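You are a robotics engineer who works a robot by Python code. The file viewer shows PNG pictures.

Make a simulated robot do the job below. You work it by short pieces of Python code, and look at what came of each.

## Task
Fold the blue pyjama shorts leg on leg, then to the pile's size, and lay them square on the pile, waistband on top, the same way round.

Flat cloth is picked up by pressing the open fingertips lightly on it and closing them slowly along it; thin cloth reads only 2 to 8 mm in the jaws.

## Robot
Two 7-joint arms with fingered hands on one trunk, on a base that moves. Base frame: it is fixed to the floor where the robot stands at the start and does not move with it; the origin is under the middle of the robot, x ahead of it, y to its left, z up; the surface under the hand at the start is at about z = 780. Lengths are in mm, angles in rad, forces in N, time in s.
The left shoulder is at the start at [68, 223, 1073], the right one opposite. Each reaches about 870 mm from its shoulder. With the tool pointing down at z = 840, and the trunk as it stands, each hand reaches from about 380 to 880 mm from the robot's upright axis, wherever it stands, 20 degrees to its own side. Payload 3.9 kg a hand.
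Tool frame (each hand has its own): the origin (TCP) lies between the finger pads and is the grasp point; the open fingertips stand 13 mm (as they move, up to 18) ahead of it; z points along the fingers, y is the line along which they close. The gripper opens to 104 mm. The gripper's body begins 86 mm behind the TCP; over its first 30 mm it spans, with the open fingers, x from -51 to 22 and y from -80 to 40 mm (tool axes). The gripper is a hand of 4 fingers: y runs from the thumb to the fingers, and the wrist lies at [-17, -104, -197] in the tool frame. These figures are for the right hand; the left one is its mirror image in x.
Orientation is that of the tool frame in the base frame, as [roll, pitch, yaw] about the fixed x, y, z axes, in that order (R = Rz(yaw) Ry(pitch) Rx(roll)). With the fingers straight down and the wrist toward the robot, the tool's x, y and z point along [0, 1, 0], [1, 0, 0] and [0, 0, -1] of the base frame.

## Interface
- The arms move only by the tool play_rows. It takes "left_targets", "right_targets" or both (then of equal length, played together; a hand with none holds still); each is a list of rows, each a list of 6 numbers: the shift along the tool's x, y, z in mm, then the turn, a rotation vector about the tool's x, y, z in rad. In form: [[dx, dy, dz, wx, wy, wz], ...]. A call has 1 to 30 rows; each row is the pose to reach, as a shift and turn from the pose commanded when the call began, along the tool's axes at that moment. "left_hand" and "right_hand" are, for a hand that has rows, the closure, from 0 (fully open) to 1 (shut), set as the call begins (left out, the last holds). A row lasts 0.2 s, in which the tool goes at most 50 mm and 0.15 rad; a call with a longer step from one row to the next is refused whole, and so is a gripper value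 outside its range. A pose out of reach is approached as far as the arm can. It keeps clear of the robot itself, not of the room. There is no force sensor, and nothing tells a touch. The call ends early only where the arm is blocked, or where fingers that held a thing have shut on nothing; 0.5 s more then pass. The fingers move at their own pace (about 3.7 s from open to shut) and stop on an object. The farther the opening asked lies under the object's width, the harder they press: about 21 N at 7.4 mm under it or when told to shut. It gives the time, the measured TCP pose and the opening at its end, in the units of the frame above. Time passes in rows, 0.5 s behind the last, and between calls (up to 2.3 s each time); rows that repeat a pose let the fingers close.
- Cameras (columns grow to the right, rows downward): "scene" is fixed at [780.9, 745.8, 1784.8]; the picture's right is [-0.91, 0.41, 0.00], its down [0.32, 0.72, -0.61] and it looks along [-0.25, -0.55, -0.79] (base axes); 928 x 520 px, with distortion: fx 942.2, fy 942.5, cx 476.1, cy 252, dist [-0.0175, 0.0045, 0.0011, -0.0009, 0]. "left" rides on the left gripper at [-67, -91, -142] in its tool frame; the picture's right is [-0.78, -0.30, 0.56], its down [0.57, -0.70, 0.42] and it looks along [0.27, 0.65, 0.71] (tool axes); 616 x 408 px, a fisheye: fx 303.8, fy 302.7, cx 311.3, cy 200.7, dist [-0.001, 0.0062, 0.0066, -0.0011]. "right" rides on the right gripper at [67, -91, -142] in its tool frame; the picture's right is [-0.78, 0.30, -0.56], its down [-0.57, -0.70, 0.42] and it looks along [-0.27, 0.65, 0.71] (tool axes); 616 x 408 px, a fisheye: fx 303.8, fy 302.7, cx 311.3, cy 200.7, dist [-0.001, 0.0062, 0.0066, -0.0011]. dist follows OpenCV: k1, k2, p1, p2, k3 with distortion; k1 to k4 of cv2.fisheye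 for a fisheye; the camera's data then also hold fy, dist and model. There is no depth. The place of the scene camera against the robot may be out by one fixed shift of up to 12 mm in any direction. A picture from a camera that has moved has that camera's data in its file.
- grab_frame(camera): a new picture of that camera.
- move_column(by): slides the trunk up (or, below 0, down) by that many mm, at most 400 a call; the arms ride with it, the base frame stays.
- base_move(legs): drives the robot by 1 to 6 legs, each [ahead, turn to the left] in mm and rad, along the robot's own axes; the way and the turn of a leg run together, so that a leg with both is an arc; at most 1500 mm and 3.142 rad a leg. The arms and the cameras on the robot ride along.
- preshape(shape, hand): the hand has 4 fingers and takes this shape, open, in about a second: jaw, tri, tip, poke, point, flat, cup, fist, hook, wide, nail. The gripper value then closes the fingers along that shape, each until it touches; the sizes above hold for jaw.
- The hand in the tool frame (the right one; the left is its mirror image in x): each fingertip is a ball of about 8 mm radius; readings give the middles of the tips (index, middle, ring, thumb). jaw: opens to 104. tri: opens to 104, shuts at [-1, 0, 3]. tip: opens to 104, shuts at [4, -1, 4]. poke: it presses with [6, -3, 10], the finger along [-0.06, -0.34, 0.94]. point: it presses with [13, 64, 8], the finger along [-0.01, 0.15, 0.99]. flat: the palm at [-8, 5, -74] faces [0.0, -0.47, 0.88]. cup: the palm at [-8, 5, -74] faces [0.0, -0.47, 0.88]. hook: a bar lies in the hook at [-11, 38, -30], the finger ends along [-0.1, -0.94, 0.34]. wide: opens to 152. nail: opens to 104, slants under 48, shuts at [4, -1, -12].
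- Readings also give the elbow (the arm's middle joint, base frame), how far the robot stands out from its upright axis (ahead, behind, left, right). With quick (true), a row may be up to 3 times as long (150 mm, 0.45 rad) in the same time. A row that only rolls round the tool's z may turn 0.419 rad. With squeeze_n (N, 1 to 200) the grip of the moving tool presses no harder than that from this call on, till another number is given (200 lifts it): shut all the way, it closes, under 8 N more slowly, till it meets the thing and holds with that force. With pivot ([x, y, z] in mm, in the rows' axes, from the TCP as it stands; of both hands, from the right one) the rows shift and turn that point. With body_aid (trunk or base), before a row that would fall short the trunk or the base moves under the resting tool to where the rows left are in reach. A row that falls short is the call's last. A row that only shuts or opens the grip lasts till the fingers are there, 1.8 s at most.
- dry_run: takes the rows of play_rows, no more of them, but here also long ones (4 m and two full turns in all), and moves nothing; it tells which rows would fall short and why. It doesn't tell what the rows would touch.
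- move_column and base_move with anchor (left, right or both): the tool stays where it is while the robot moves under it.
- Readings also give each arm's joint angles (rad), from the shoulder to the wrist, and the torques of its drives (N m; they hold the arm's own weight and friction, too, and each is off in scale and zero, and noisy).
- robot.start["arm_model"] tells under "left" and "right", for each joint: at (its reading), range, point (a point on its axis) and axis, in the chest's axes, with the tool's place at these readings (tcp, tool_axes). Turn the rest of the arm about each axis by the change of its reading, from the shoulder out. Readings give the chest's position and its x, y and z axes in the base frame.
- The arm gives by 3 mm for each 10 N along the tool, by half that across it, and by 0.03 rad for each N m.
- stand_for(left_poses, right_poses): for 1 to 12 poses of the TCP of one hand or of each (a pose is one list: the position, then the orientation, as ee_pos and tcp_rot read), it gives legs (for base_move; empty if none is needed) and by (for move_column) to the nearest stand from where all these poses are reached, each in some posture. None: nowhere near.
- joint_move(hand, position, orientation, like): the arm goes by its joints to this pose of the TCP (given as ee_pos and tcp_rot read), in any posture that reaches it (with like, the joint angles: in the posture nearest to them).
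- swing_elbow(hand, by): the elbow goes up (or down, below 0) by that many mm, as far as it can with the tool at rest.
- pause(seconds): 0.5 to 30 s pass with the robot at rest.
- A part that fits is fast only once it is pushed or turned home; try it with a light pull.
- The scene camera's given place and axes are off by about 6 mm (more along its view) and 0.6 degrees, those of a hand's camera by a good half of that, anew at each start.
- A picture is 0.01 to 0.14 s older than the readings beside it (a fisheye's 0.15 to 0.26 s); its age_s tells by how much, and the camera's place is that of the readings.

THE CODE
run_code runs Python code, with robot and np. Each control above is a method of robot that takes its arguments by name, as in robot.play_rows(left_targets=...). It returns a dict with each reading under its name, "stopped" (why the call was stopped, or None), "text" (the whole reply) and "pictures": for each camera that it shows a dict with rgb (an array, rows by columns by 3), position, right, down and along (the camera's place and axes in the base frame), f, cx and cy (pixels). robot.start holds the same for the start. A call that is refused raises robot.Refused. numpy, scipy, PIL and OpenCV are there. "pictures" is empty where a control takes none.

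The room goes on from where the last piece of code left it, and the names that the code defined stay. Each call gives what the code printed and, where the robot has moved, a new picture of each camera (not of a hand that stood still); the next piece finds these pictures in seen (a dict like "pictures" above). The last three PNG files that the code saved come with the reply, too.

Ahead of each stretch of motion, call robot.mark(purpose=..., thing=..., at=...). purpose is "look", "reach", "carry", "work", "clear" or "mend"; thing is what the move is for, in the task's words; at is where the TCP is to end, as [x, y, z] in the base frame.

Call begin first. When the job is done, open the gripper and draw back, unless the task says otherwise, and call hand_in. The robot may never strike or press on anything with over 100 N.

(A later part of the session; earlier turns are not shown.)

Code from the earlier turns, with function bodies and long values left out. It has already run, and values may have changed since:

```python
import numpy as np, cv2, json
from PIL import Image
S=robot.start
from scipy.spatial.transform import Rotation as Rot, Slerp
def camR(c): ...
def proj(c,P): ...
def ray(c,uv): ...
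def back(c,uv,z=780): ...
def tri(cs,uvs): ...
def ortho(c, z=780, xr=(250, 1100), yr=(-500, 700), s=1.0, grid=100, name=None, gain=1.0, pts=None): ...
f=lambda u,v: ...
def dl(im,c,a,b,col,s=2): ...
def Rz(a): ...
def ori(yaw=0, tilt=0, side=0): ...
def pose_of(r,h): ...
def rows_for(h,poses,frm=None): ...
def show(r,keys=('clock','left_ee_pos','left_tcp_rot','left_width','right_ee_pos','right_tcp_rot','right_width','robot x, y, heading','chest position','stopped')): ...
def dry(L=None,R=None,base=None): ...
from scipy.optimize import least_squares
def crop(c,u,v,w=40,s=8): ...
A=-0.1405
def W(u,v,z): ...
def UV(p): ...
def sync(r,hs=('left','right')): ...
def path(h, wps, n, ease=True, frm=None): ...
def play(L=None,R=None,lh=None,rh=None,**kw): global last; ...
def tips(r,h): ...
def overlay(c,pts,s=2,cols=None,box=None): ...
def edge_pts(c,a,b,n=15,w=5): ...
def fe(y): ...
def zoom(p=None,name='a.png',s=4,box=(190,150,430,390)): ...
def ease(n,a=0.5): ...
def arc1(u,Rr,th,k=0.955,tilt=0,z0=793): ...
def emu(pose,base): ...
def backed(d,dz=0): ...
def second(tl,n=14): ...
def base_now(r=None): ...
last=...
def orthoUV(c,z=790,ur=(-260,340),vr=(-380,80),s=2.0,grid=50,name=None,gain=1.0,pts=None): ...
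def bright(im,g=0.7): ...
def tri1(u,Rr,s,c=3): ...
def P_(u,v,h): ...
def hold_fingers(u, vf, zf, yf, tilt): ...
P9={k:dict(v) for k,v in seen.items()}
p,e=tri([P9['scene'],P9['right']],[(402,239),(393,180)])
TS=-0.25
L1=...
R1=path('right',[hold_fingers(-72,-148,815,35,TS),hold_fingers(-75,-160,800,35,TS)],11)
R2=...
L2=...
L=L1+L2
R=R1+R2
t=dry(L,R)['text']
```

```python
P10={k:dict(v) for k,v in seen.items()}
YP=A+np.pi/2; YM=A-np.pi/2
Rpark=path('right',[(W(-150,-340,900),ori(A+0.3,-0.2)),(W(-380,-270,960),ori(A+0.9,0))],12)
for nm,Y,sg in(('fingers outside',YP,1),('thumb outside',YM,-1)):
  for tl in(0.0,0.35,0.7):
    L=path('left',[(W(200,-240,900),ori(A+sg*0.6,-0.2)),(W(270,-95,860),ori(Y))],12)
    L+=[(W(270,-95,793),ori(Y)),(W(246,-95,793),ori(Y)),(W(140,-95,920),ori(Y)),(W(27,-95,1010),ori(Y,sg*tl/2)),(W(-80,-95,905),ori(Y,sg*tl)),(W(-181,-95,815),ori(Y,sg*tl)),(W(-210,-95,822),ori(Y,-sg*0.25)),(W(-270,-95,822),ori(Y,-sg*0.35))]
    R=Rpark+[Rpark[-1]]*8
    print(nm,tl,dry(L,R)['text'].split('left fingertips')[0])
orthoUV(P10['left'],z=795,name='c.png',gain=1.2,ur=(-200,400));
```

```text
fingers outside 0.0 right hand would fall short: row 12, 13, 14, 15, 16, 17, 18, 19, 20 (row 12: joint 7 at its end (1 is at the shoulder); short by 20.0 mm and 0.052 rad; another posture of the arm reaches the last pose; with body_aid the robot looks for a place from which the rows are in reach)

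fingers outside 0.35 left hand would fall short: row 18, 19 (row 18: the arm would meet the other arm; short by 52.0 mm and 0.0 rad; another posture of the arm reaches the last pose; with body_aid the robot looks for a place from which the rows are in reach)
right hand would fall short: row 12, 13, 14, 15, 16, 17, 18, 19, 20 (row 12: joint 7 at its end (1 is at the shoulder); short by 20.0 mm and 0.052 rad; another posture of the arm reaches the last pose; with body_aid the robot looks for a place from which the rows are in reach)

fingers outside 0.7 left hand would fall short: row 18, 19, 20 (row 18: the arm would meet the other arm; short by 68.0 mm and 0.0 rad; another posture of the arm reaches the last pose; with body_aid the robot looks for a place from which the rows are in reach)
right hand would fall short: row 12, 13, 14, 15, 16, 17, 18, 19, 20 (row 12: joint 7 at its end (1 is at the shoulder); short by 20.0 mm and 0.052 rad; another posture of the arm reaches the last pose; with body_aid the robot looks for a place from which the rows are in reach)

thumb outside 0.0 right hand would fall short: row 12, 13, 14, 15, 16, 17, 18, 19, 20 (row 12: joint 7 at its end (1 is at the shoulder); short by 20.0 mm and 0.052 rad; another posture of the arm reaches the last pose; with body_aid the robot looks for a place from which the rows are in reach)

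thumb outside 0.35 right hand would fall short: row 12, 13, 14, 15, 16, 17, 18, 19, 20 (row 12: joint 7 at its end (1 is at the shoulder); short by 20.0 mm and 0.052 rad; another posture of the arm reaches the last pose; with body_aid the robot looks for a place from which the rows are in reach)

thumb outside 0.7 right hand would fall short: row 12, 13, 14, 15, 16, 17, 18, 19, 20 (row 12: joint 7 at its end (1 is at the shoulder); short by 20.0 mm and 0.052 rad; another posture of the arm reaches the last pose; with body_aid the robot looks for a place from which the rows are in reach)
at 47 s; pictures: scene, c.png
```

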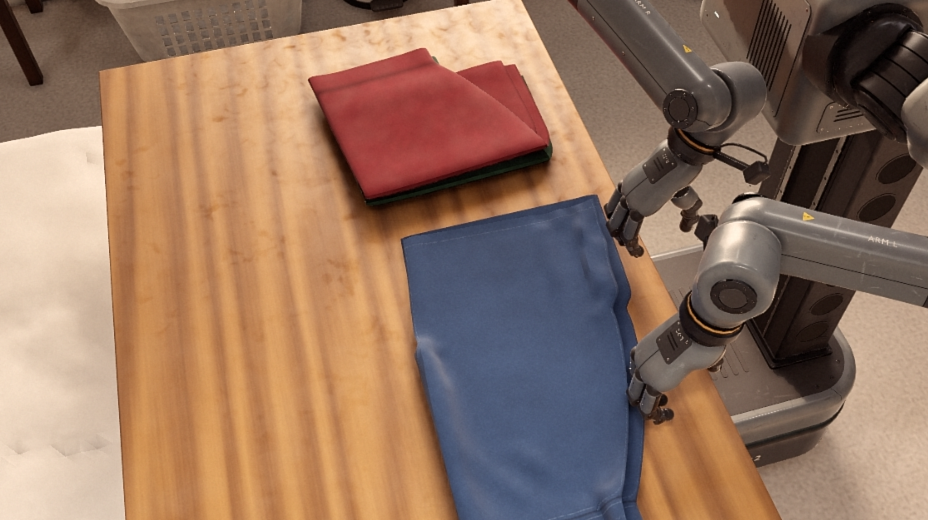

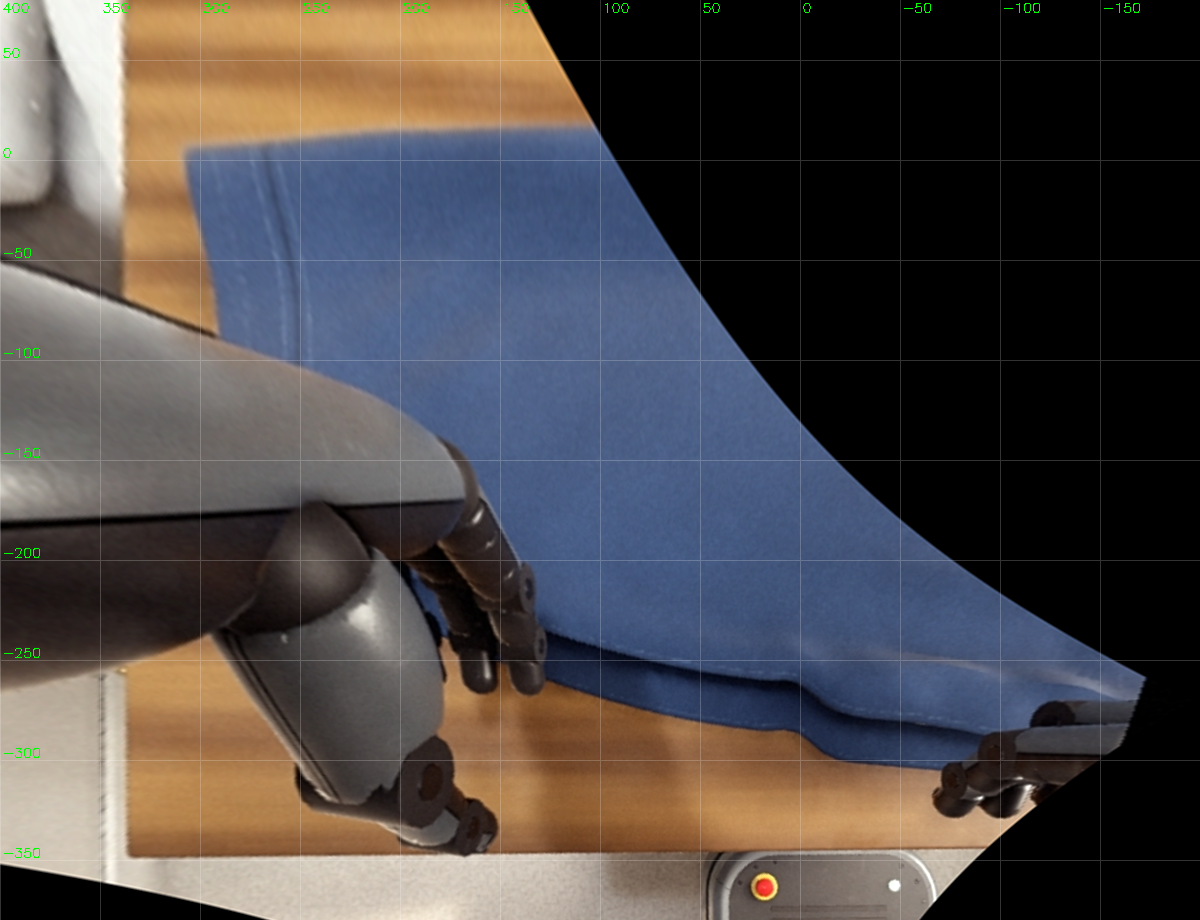

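```python
AM=S['arm_model']
def fk(h,q,full=False):
    m=AM[h]; Rm=np.eye(3); t=np.zeros(3); pts=[]
    for i in range(7):
        a=np.array(m['axis'][i],float); a/=np.linalg.norm(a); p=np.array(m['point'][i],float)
        pts.append(Rm@p+t)
        Ri=Rot.from_rotvec(a*(q[i]-m['at'][i])).as_matrix()
        t=Rm@(p-Ri@p)+t; Rm=Rm@Ri
    P=Rm@np.array(m['tcp'])+t; M=Rm@np.array(m['tool_axes']).T
    return (P,M,pts) if full else (P,M)
def to_chest(pose,base=None):
    if base is None: b=base_now(); z=last['chest position'][2]
    else: b=base; z=last['chest position'][2]+(base[3] if len(base)>3 else 0)
    M=Rz(-b[2]); return M@(np.asarray(pose[0])-[b[0],b[1],z]),M@pose[1]
for h in('left','right'):
    P,M=fk(h,last[h+'_joint angles']); p,R_=to_chest(pose_of(last,h)); print(h,last[h+'_joint angles'],(P-p).round(1),Rot.from_matrix(M@R_.T).as_rotvec().round(3))
def ik(h,pose,q0,base=None,w=3.0):
    p,R_=to_chest(pose,base); rg=np.array(AM[h]['range']); lo=rg[:,0]+0.03; hi=rg[:,1]-0.03
    q0=np.clip(q0,lo+1e-3,hi-1e-3)
    def f(q):
        P,M=fk(h,q); return np.r_[P-p,300*Rot.from_matrix(M@R_.T).as_rotvec(),w*(q-q0)]
    r=least_squares(f,q0,bounds=(lo,hi),max_nfev=60)
    return r.x,np.linalg.norm(r.fun[:6])
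def follow(h,poses,q0=None,base=None,verbose=False):
    q=np.array(last[h+'_joint angles'] if q0 is None else q0,float); out=[]
    for ps in poses:
        q,e=ik(h,ps,q,base); out.append((q,e))
        if verbose: print(UV(ps[0]).round(),round(ps[0][2]),q.round(2),round(e,1),'elbow',fk(h,q,True)[2][3].round())
    return out
for nm,Y,v in(('R far, fingers out',YP,-45),('R near, fingers out',YP,-230),('R near thumb out',YM,-230),('R far thumb out',YM,-45)):
    print(nm)
    ps=path('right',[(W(-50,-200,950),ori((A+Y)/2)),(W(0,v,800),ori(Y))],8)
    o=follow('right',ps)
    follow('right',[ps[-1],(W(-120,v,950),ori(Y)),(W(-230,v,1080),ori(Y)),(W(-380,v+20,1100),ori(Y)),(W(-500,v+30,1080),ori(Y)),(W(-380,v+20,950),ori(Y)),(W(-270,v,830),ori(Y))],q0=o[-1][0],verbose=True)
```

```text
left [-0.688, 1.461, 0.545, 2.442, 1.365, -1.367, 0.623] [-0.9  0.1 -0.1] [0.    0.001 0.   ]
right [1.777, 0.251, -1.464, 1.84, -1.819, 1.477, -1.155] [-0.5  0.2  0.2] [0.001 0.001 0.001]
R far, fingers out
[  0. -45.] 800 [ 1.81  0.31 -1.89  1.3  -1.57  0.28 -2.97] 140.2 elbow [ 373. -173.   73.]
[-120.  -45.] 950 [ 1.89  0.76 -1.68  1.67 -1.57  0.53 -2.97] 163.9 elbow [ 350. -288.  133.]
[-230.  -45.] 1080 [ 1.58  0.95 -1.01  1.76 -1.57  1.15 -2.97] 207.7 elbow [ 335. -360.   84.]
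[-380.  -25.] 1100 [ 1.3   1.05 -0.6   1.81 -1.57  1.46 -2.97] 269.0 elbow [ 311. -406.   36.]
[-500.  -15.] 1080 [ 2.47  1.31 -2.54  1.98 -1.87  0.11 -2.97] 303.9 elbow [ 206. -404.  216.]
[-380.  -25.] 950 [ 2.2   0.73 -2.54  1.14 -2.83 -1.18 -1.62] 22.6 elbow [ 320. -272.  194.]
[-270.  -45.] 830 [ 2.12  0.5  -2.48  1.28 -2.77 -0.82 -1.63] 0.0 elbow [ 345. -215.  165.]
R near, fingers out
[   0. -230.] 800 [ 1.76  0.35 -1.72  1.57 -1.57  0.46 -2.97] 52.5 elbow [ 376. -188.   68.]
[-120. -230.] 950 [ 1.62  0.8  -1.26  1.97 -1.57  0.92 -2.97] 77.2 elbow [ 357. -320.   75.]
[-230. -230.] 1080 [ 1.23  0.59 -0.36  1.97 -1.57  1.79 -2.97] 103.5 elbow [ 362. -309.  -31.]
[-380. -210.] 1100 [ 1.08  0.74 -0.05  2.02 -1.36  1.98 -2.97] 154.3 elbow [ 333. -366.  -47.]
[-500. -200.] 1080 [ 0.9   0.91  0.12  2.07 -1.23  1.98 -2.97] 220.1 elbow [ 289. -418.  -60.]
[-380. -210.] 950 [ 2.5   1.24 -2.54  2.38 -1.73  0.17 -2.97] 170.9 elbow [ 211. -387.  228.]
[-270. -230.] 830 [ 2.45  0.68 -2.54  2.04 -2.48 -0.46 -1.91] 0.1 elbow [ 277. -241.  250.]
R near thumb out
[   0. -230.] 800 [ 1.81 -0.37 -1.62  0.52 -1.44  1.91 -0.4 ] 21.9 elbow [292.  -8.   9.]
[-120. -230.] 950 [ 2.08  0.19 -1.65  1.18 -1.15  1.98 -0.29] 0.1 elbow [ 336. -114.  142.]
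[-230. -230.] 1080 [ 2.44  0.62 -1.87  1.49 -0.93  1.98 -0.52] 0.0 elbow [ 272. -210.  255.]
[-380. -210.] 1100 [ 2.51  1.05 -2.02  1.74 -1.12  1.98 -0.74] 0.0 elbow [ 227. -330.  258.]
[-500. -200.] 1080 [ 2.53  1.39 -2.14  1.87 -1.37  1.96 -0.95] 0.0 elbow [ 185. -410.  222.]
[-380. -210.] 950 [ 2.28  0.97 -2.07  1.92 -1.23  1.69 -0.5 ] 0.0 elbow [ 278. -323.  221.]
[-270. -230.] 830 [ 2.07  0.49 -2.02  1.72 -1.18  1.54 -0.23] 0.0 elbow [ 348. -205.  159.]
R far thumb out
[  0. -45.] 800 [ 1.6  -0.37 -0.58  0.22 -2.76  1.85 -0.83] 89.8 elbow [306. -23.  -6.]
[-120.  -45.] 950 [ 1.98 -0.22 -2.54  0.11 -0.69  1.98 -1.06] 17.2 elbow [321. -41.  51.]
[-230.  -45.] 1080 [ 2.32  0.16 -2.47  0.59 -0.73  1.94 -1.17] 0.1 elbow [ 308. -106.  186.]
[-380.  -25.] 1100 [ 2.42  0.52 -2.54  0.93 -0.87  1.76 -1.28] 0.0 elbow [ 290. -197.  238.]
[-500.  -15.] 1080 [ 2.39  0.78 -2.54  1.06 -1.06  1.65 -1.35] 0.0 elbow [ 282. -272.  238.]
[-380.  -25.] 950 [ 2.24  0.53 -2.45  1.14 -0.98  1.53 -1.02] 0.0 elbow [ 324. -212.  198.]
[-270.  -45.] 830 [ 2.04  0.2  -2.4   0.96 -0.91  1.49 -0.82] 0.0 elbow [ 353. -137.  118.]
at 47 s; pictures: none, as the robot has not moved
```

```python
def carry_poses(v,Y,tl=0):
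    return [(W(-10,v,795),ori(Y)),(W(-120,v,950),ori(Y)),(W(-230,v,1080),ori(Y)),(W(-380,v+20,1100),ori(Y+0.1)),(W(-510,v+35,1085),ori(Y+0.13)),(W(-400,v+20,960),ori(Y+0.13)),(W(-285,v+5,835),ori(Y+0.13))]
print('R far flipped'); follow('right',carry_poses(-50,YP),q0=[1.5,0.3,-1.2,1.2,1.3,-1.2,0.3],verbose=True)
print('R near flipped'); follow('right',carry_poses(-230,YP),q0=[1.5,0.3,-1.2,1.2,1.3,-1.2,0.3],verbose=True)
ql=follow('left',path('left',[(W(200,-240,900),ori(A-0.6,-0.2)),(W(0,-150,860),ori(YM))],8))[-1][0]
print('L near'); follow('left',carry_poses(-230,YM),q0=ql,verbose=True)
print('L far'); follow('left',carry_poses(-50,YM),q0=ql,verbose=True)
print('fold2 fingers out')
L=path('left',[(W(200,-240,900),ori(A+0.6,-0.2)),(W(270,-95,860),ori(YP))],6)
L+=[(W(270,-95,793),ori(YP)),(W(140,-95,920),ori(YP)),(W(27,-95,1010),ori(YP,0.2)),(W(-80,-95,905),ori(YP,0.4)),(W(-181,-95,815),ori(YP,0.4)),(W(-270,-95,822),ori(YP,-0.35))]
follow('left',L,verbose=True);
print('fold2 thumb out')
L=path('left',[(W(200,-240,900),ori(A-0.6,-0.2)),(W(270,-95,860),ori(YM))],6)
L+=[(W(270,-95,793),ori(YM)),(W(140,-95,920),ori(YM)),(W(27,-95,1010),ori(YM,-0.4)),(W(-80,-95,905),ori(YM,-0.8)),(W(-181,-95,815),ori(YM,-1.0)),(W(-270,-95,822),ori(YM,0.35))]
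follow('left',L,verbose=True);
```

```text
R far flipped
[-10. -50.] 795 [ 1.36  0.03 -1.05  0.87  1.54 -1.05 -0.63] 0.1 elbow [ 358. -133.  -56.]
[-120.  -50.] 950 [ 1.39  0.45 -0.88  1.36  1.64 -1.31 -0.45] 0.0 elbow [ 378. -249.  -10.]
[-230.  -50.] 1080 [ 1.48  0.69 -0.7   1.39  1.83 -1.57 -0.48] 0.0 elbow [ 366. -306.   43.]
[-380.  -30.] 1100 [ 1.45  0.86 -0.59  1.22  1.94 -1.82 -0.8 ] 0.0 elbow [ 345. -354.   52.]
[-510.  -15.] 1085 [ 1.46  0.96 -0.6   0.94  1.94 -1.98 -1.13] 0.1 elbow [ 331. -374.   64.]
[-400.  -30.] 960 [ 1.16  0.93 -0.64  1.41  1.91 -1.63 -0.95] 0.1 elbow [ 322. -392.  -14.]
[-285.  -45.] 835 [ 1.04  0.73 -0.81  1.51  1.72 -1.35 -0.86] 0.0 elbow [ 333. -352.  -74.]
R near flipped
[ -10. -230.] 795 [ 1.24  0.34 -1.31  1.79  1.19 -0.93  0.11] 0.0 elbow [ 366. -229.  -75.]
[-120. -230.] 950 [ 1.3   0.72 -0.96  2.13  1.54 -1.17  0.08] 0.0 elbow [ 358. -327.  -12.]
[-230. -230.] 1080 [ 1.32  0.99 -0.57  2.15  1.97 -1.43 -0.03] 0.0 elbow [ 322. -392.   33.]
[-380. -210.] 1100 [ 1.06  1.23 -0.24  2.03  2.24 -1.67 -0.42] 0.0 elbow [ 257. -456.   19.]
[-510. -195.] 1085 [ 0.79  1.38 -0.03  1.85  2.31 -1.86 -0.74] 0.0 elbow [ 204. -486.    9.]
[-400. -210.] 960 [ 0.63  1.25 -0.2   2.21  2.06 -1.52 -0.64] 0.0 elbow [ 207. -480.  -44.]
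[-285. -225.] 835 [ 0.63  0.97 -0.63  2.29  1.55 -1.31 -0.49] 0.0 elbow [ 241. -432. -119.]
L near
[ -10. -230.] 795 [ 0.09  1.17 -0.14  2.25  1.72 -1.35 -0.87] 0.0 elbow [ 117.  487. -112.]
[-120. -230.] 950 [ 0.62  1.09 -0.23  2.35  1.84 -1.49 -0.36] 0.0 elbow [226. 459. -83.]
[-230. -230.] 1080 [ 1.19  0.83 -0.41  2.15  1.86 -1.6  -0.01] 0.0 elbow [337. 368. -14.]
[-380. -210.] 1100 [ 1.51  0.48 -0.68  1.84  1.61 -1.5   0.18] 0.0 elbow [379. 248.  33.]
[-510. -195.] 1085 [ 1.71  0.15 -0.83  1.4   1.49 -1.37  0.15] 0.0 elbow [367. 137.  60.]
[-400. -210.] 960 [ 1.3   0.48 -0.93  1.97  1.35 -1.28  0.21] 0.0 elbow [372. 264. -36.]
[-285. -225.] 835 [ 0.92  0.83 -1.    2.26  1.22 -1.11  0.05] 0.0 elbow [304. 382. -96.]
L far
[-10. -50.] 795 [ 0.72  0.86 -0.47  1.5   1.64 -1.51 -1.06] 0.1 elbow [ 269.  409. -117.]
[-120.  -50.] 950 [ 1.02  0.78 -0.48  1.6   1.68 -1.62 -0.68] 0.0 elbow [325. 371. -65.]
[-230.  -50.] 1080 [ 1.4   0.58 -0.52  1.39  1.68 -1.69 -0.48] 0.0 elbow [373. 287.  14.]
[-380.  -30.] 1100 [ 1.71  0.23 -0.65  0.91  1.56 -1.53 -0.43] 0.1 elbow [371. 159.  72.]
[-510.  -15.] 1085 [ 1.98 -0.11 -0.72  0.36  1.59 -1.3  -0.54] 35.6 elbow [316.  50. 105.]
[-400.  -30.] 960 [ 1.93 -0.16 -1.89  0.06  2.83 -1.34 -0.89] 31.7 elbow [324.  46.  56.]
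[-285.  -45.] 835 [ 1.65 -0.05 -1.93  0.06  2.83 -1.36 -1.15] 78.5 elbow [352.  92.  -6.]
fold2 fingers out
[ 157. -281.] 862 [-0.69  1.4   0.65  2.44  1.33 -1.44  0.75] 0.0 elbow [  2. 506. -15.]
[ 186. -257.] 894 [-0.67  1.39  0.71  2.4   1.25 -1.48  0.97] 0.0 elbow [  2. 506. -18.]
[ 213. -221.] 900 [-0.63  1.51  0.62  2.32  1.13 -1.47  1.32] 0.0 elbow [ 27. 511.   6.]
[ 239. -176.] 895 [-0.65  1.85  0.51  2.15  1.19 -1.39  1.73] 0.0 elbow [ 84. 501.  82.]
[ 259. -130.] 879 [-0.86  2.23  0.56  1.91  1.36 -1.27  2.04] 0.0 elbow [159. 458. 139.]
[270. -95.] 860 [-1.05  2.46  0.62  1.67  1.51 -1.24  2.19] 0.0 elbow [216. 421. 141.]
[270. -95.] 793 [-1.12  2.54  0.53  1.69  1.48 -1.07  2.31] 12.4 elbow [234. 411. 132.]
[140. -95.] 920 [-0.96  2.54  0.84  1.83  1.62 -1.51  2.35] 0.0 elbow [225. 396. 164.]
[ 27. -95.] 1010 [-1.12  2.54  1.36  1.94  1.53 -1.97  2.49] 44.1 elbow [235. 396. 151.]
[-80. -95.] 905 [-1.12  2.54  1.24  2.23  1.46 -1.85  2.74] 151.2 elbow [236. 397. 148.]
[-181.  -95.] 815 [-1.12  2.54  1.18  2.34  1.45 -1.63  2.87] 241.0 elbow [236. 398. 147.]
[-270.  -95.] 822 [-1.12  2.54  1.24  2.27  1.7  -1.1   2.9 ] 186.8 elbow [236. 397. 148.]
fold2 thumb out
[ 157. -281.] 862 [-0.66  1.39  0.66  2.39  1.46 -1.4   0.34] 0.0 elbow [  4. 506. -20.]
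[ 186. -257.] 894 [-0.58  1.36  0.72  2.26  1.6  -1.41 -0.04] 0.0 elbow [  9. 506. -32.]
[ 213. -221.] 900 [-0.38  1.4   0.59  2.03  1.78 -1.41 -0.49] 0.0 elbow [ 41. 510. -33.]
[ 239. -176.] 895 [ 0.07  1.36  0.25  1.7   1.86 -1.6  -0.91] 0.1 elbow [109. 506. -52.]
[ 259. -130.] 879 [ 0.48  1.21 -0.01  1.33  1.78 -1.82 -1.27] 0.1 elbow [188. 483. -67.]
[270. -95.] 860 [ 0.79  1.08 -0.18  0.94  1.65 -1.95 -1.6 ] 0.1 elbow [253. 450. -56.]
[270. -95.] 793 [ 0.74  1.02 -0.22  0.87  1.61 -1.86 -1.71] 0.0 elbow [255. 441. -78.]
[140. -95.] 920 [ 0.67  1.09 -0.12  1.47  1.82 -1.86 -1.14] 0.1 elbow [233. 458. -71.]
[ 27. -95.] 1010 [ 1.06  1.03 -0.42  1.72  1.68 -1.98 -0.7 ] 0.0 elbow [295. 422. -17.]
[-80. -95.] 905 [ 1.16  0.75 -0.88  1.76  1.32 -1.98 -0.46] 0.0 elbow [345. 345. -44.]
[-181.  -95.] 815 [ 1.24  0.37 -1.17  1.43  1.15 -1.93 -0.36] 0.0 elbow [368. 235. -69.]
[-270.  -95.] 822 [ 0.63  0.42 -0.46  1.73  1.42 -1.3  -0.75] 0.1 elbow [ 275.  306. -197.]
at 47 s; pictures: none, as the robot has not moved
```

```python
L=path('left',[(W(170,-270,885),ori(A-0.45,-0.3)),(W(245,-160,895),ori(A-1.15,-0.08)),(W(272,-100,850),ori(YM,0.04))],17)
R=path('right',[(W(-130,-345,895),ori(A,-0.2)),(W(-330,-290,965),ori(A+0.1,-0.1)),(W(-480,-220,985),ori(A+0.2,0))],17)
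t=dry(L,R)['text'];print(t)
if t.startswith('every'):
    robot.mark(purpose="reach",thing="waistband of the blue pyjama shorts",at=L[-1][0].round().tolist())
    r=play(L,R,lh=0.42)
    print(r['left_fingertips'],UV(tips(r,'left')))
```

```text
every row is in reach
left fingertips at the last pose, as now bent (base frame): [[536.0, 414.0, 847.0], [556.0, 410.0, 847.0], [578.0, 407.0, 851.0], [556.0, 482.0, 846.0]]
right fingertips at the last pose, as now bent (base frame): [[360.0, -270.0, 981.0], [362.0, -291.0, 981.0], [363.0, -313.0, 985.0], [290.0, -284.0, 982.0]]
left pos [550.7 445.7 849.7] err [ 0.6 -0.6 -0.3] rot err [-0.004  0.001 -0.   ] w 60.5
   tips [[535.5, 410.5, 847.5], [555.7, 405.6, 847.6], [578.1, 403.6, 851.8], [556.3, 483.9, 845.4]] tq [13.75, 12.11, 5.85, 3.92, -0.03, -0.01, -0.02]
right pos [ 326.1 -281.9  984.8] err [ 0.2 -0.4 -0.2] rot err [ 0.003 -0.    -0.003] w 53.2
   tips [[360.0, -270.8, 980.1], [361.7, -290.7, 981.1], [362.8, -312.6, 984.5], [290.1, -284.1, 981.0]] tq [4.58, 1.51, 5.31, -5.67, 0.35, -0.82, -0.1]
t 51.1 stopped None
[[-10.1, 36.9, 3.8], [10.6, 38.9, 3.8], [33.0, 37.9, -0.4], [0.2, -38.8, 2.6]] [[ 234.44450929 -109.4131245 ]
 [ 232.43605956  -88.71412613]
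 [ 233.60694057  -66.31353789]
 [ 310.11972875  -99.0752856 ]]
at 51 s; pictures: scene, right, left
```

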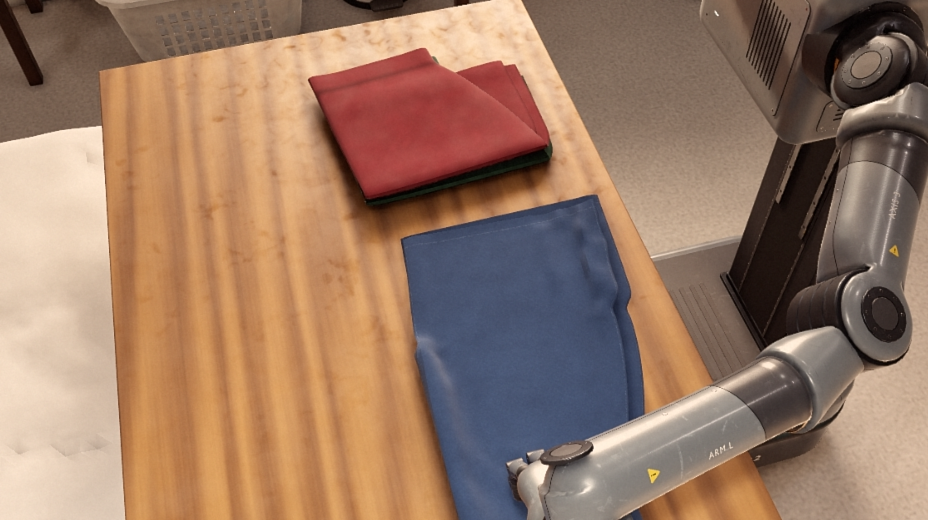

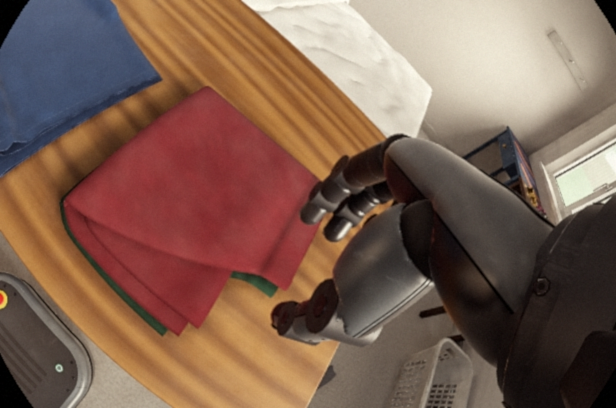

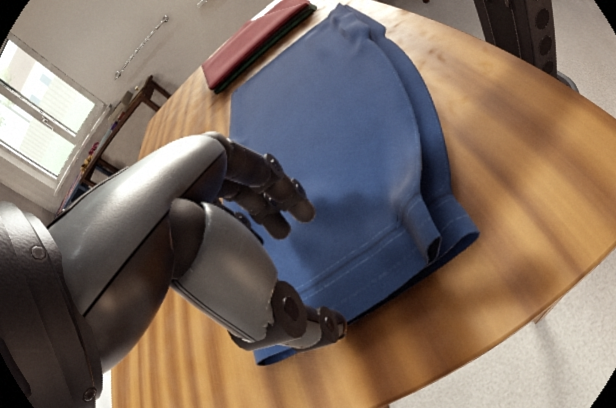

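```python
P11={k:dict(v) for k,v in seen.items()}
def fixcam(c,du,dv):
    # turn the camera so that things at the fingertips' place are drawn du,dv px over
    c=dict(c); w=np.array([-dv,du,0])/c['f']; Rm=Rot.from_rotvec(w).as_matrix()@camR(c)
    c['right'],c['down'],c['along']=Rm; return c
def cL(P): return fixcam(P['left'],-5,2.5)
def cR(P): return fixcam(P['right'],-1.5,1.5)
T=tips(last,'left'); D=T.copy(); D[:,2]=791
Image.fromarray(bright(overlay(cL(P11),list(T)+list(D),s=5,cols=[(255,0,0)]*4+[(0,255,0)]*4,box=(230,140,510,390)),0.6)).save('a.png')
orthoUV(cL(P11),z=790,name='b.png',gain=1.2,ur=(100,380),vr=(-280,40),s=3.5,pts=UV(D))
Image.fromarray(bright(overlay(P11['right'],[],s=4,box=(0,0,360,360)),0.7)).save('c.png')
```

```text
at 51 s; pictures: a.png, b.png, c.png
```

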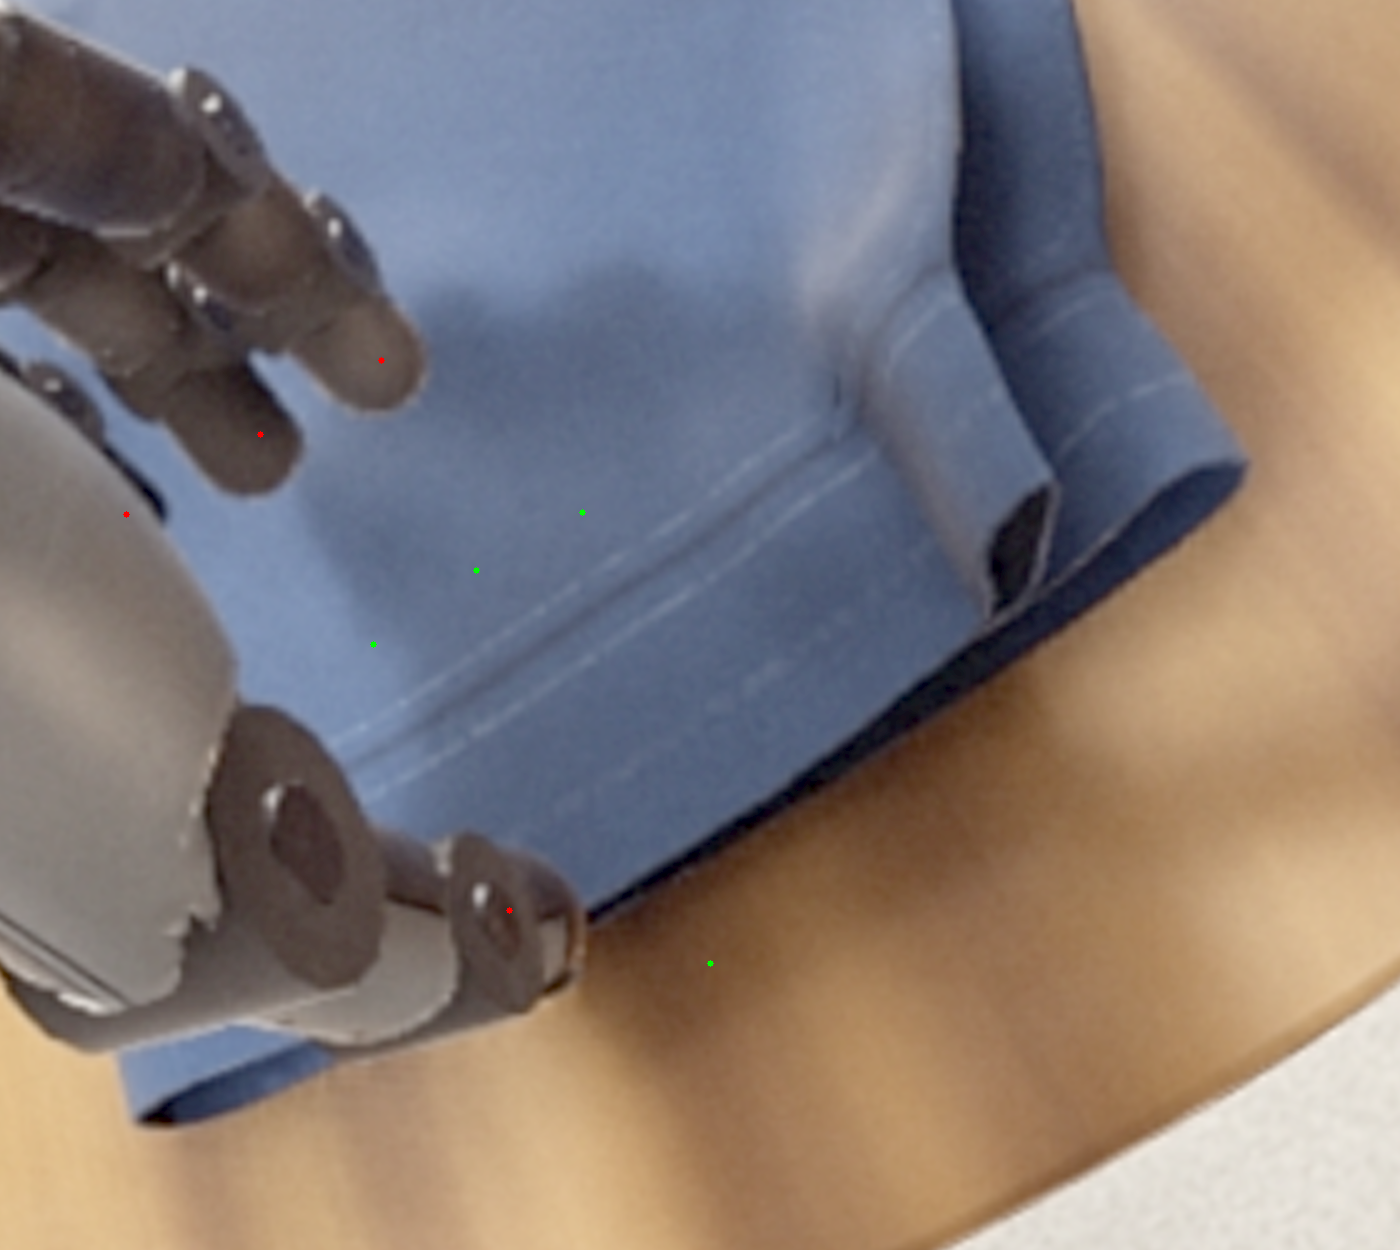

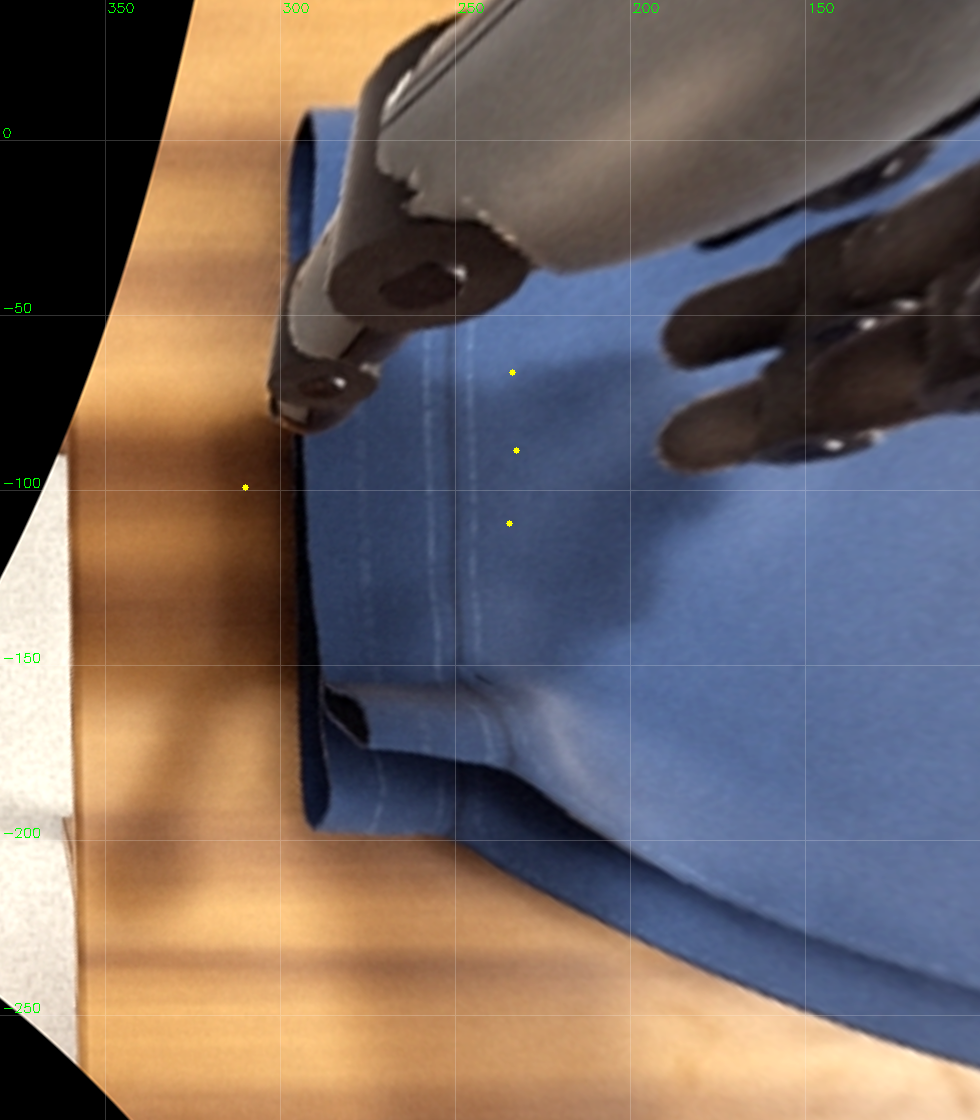

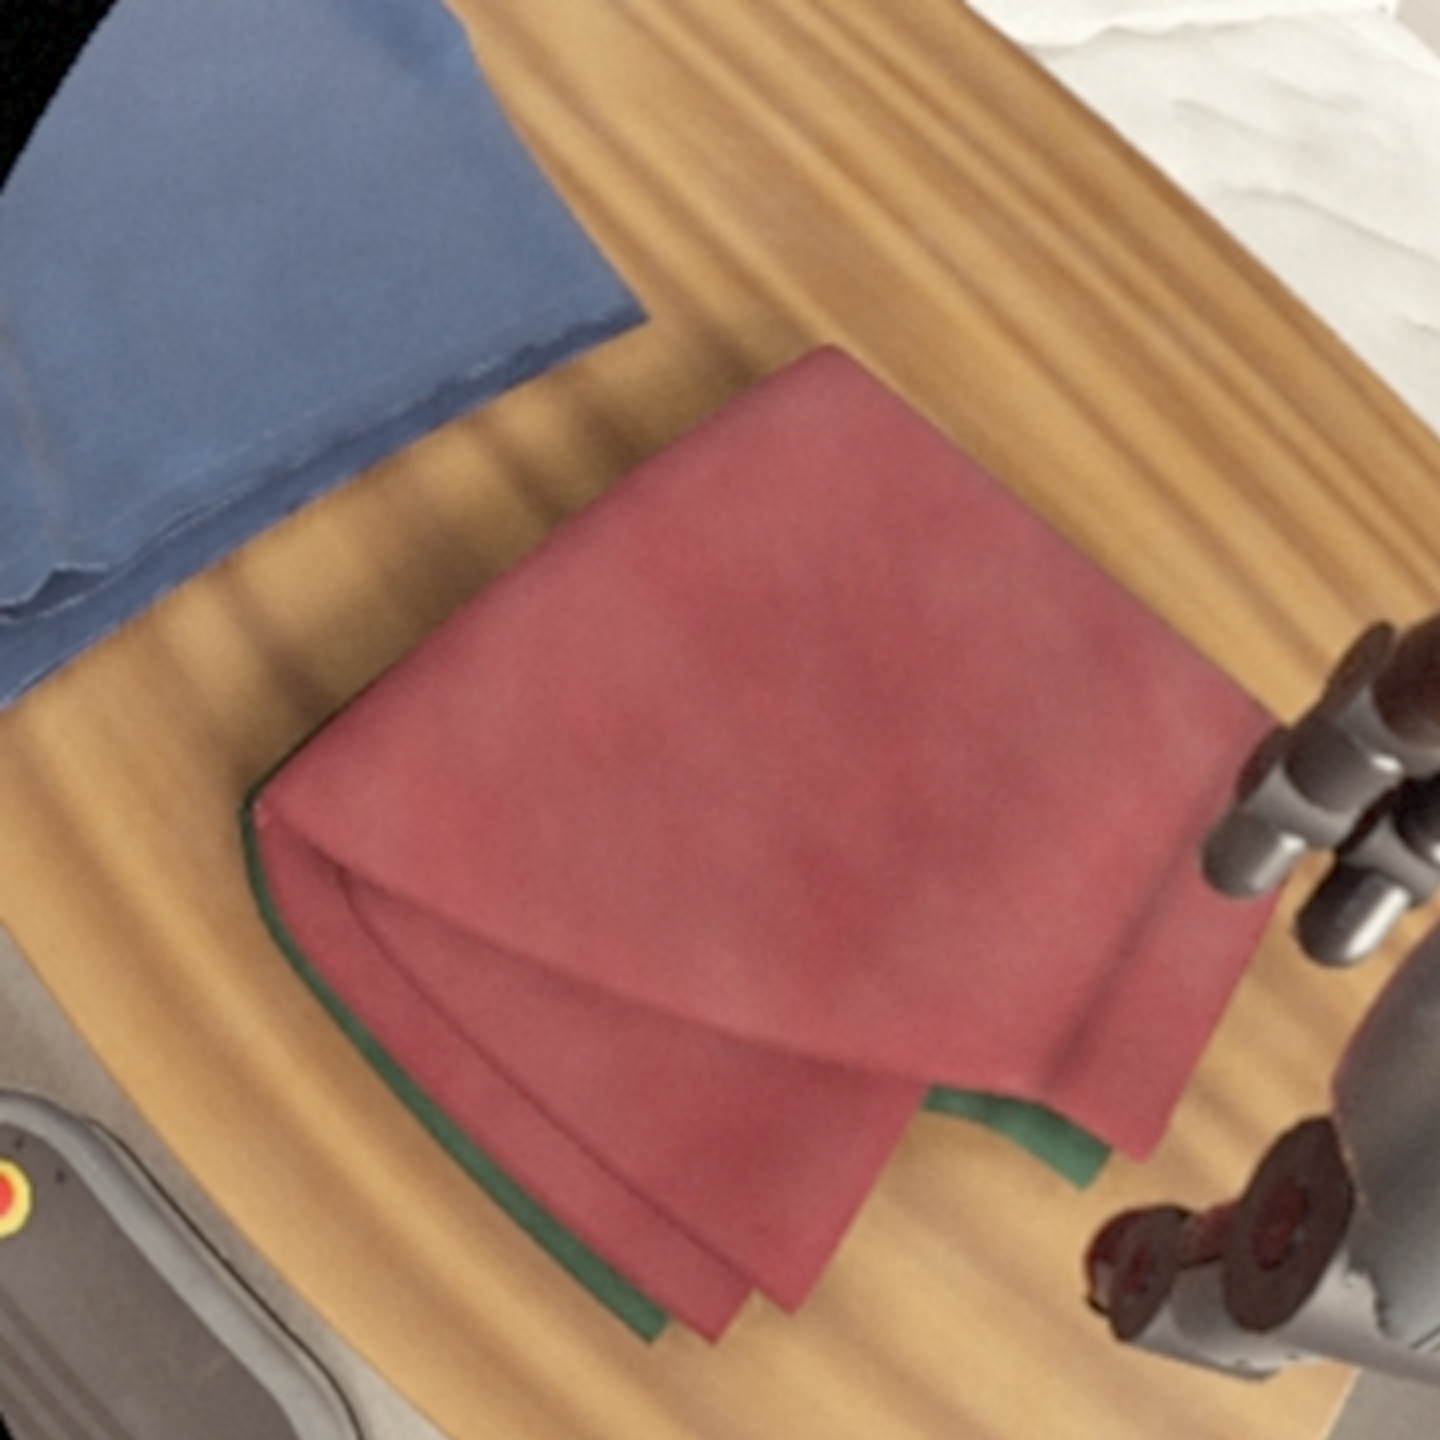

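```python
G=ori(YM,0.04)
L=path('left',[(W(273,-100,792.5),G)],5)
robot.mark(purpose="reach",thing="waistband of the blue pyjama shorts",at=L[-1][0].round().tolist())
r=play(L)
Pa={'left':robot.grab_frame(camera='left')['pictures']['left']}
k=[min(1,(i+1.5)/10.5) for i in range(13)]
L=[(W(273-30*t,-100,792.5),G) for t in k]
robot.mark(purpose="work",thing="pinch the waistband of the blue pyjama shorts",at=L[-1][0].round().tolist())
r=play(L,lh=1)
print(r['left_fingertips'])
Pb={'left':robot.grab_frame(camera='left')['pictures']['left']}
Image.fromarray(np.hstack([bright(overlay(P['left'],[],s=4,box=(240,120,470,380)),0.6) for P in(Pa,Pb)])).save('a.png')
```

```text
left pos [551.  446.3 798.3] err [ 0.8 -1.   5.8] rot err [-0.007 -0.006  0.004] w 60.2
   tips [[536.0, 411.0, 796.1], [556.4, 408.7, 797.8], [578.5, 404.3, 800.7], [556.5, 484.6, 793.9]] tq [9.29, 9.16, 3.23, 2.91, -0.45, 0.02, -0.11]
t 52.6 stopped None
left pos [546.7 416.1 799. ] err [ 0.7 -1.5  6.5] rot err [-0.002 -0.003  0.   ] w 1.0
   tips [[539.4, 411.6, 794.8], [556.8, 407.5, 796.3], [576.1, 409.6, 799.1], [549.5, 429.9, 794.8]] tq [9.1, 8.44, 3.01, 1.78, -0.67, 0.32, -0.24]
t 55.7 stopped None
[[-6.6, 5.3, 4.4], [11.2, 7.0, 3.0], [30.0, 2.3, 0.1], [0.8, -14.2, 3.6]]
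at 56 s; pictures: scene, left, a.png
```

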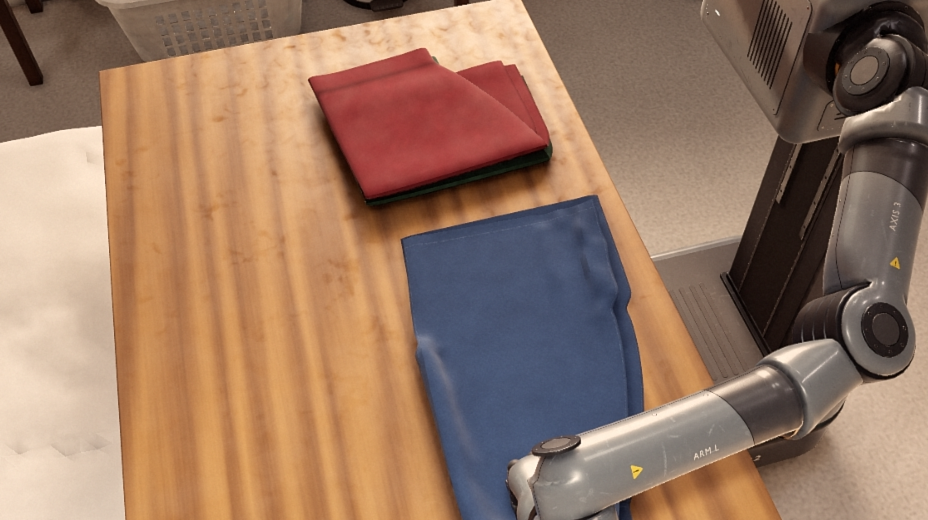

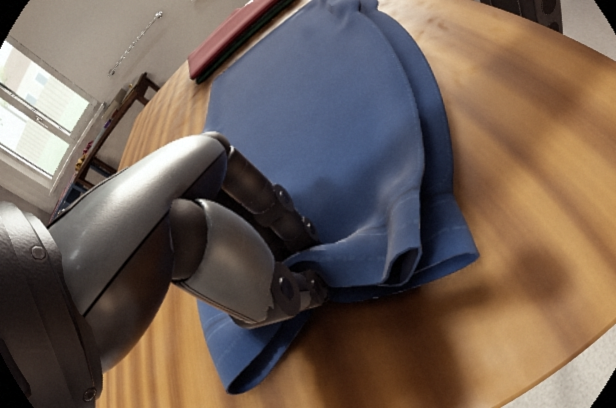

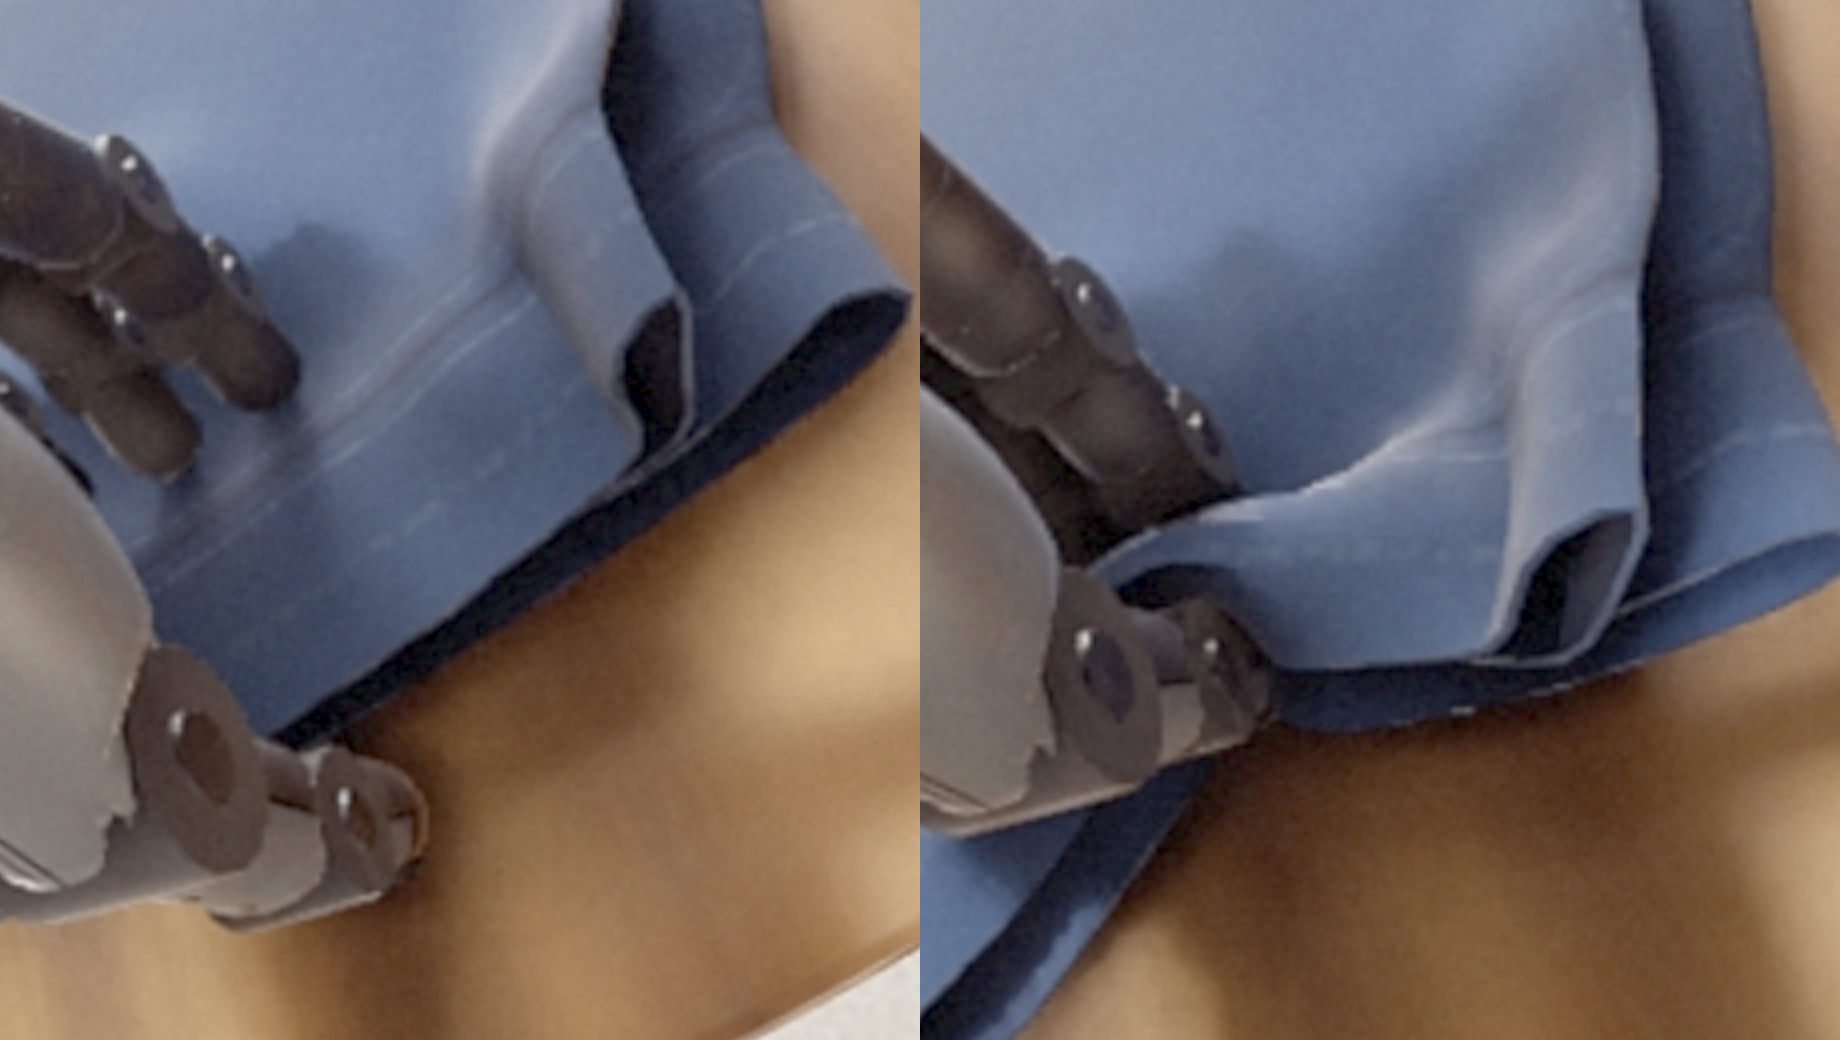

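```python
L=path('left',[(W(232,-100,830),ori(YM,0.0)),(W(200,-100,875),ori(YM,-0.08))],6)
robot.mark(purpose="work",thing="fold the blue pyjama shorts to the pile's size",at=L[-1][0].round().tolist())
r=play(L)
print(r['left_fingertips'])
Pb={'left':robot.grab_frame(camera='left')['pictures']['left']}
Image.fromarray(bright(overlay(Pb['left'],[],s=4,box=(170,100,500,408)),0.6)).save('a.png')
```

```text
left pos [540.  374.7 875.1] err [ 0.  -0.3  0.1] rot err [-0.003  0.    -0.   ] w 0.0
   tips [[532.8, 370.7, 870.3], [550.1, 367.0, 870.6], [568.8, 369.7, 874.2], [542.3, 386.5, 873.2]] tq [14.09, 11.11, 7.98, 2.61, -0.12, 0.11, -0.11]
t 57.3 stopped None
[[-6.6, 5.3, 4.4], [11.1, 6.5, 4.0], [29.2, 1.0, 0.8], [0.6, -11.8, 2.8]]
at 57 s; pictures: scene, left, a.png
```

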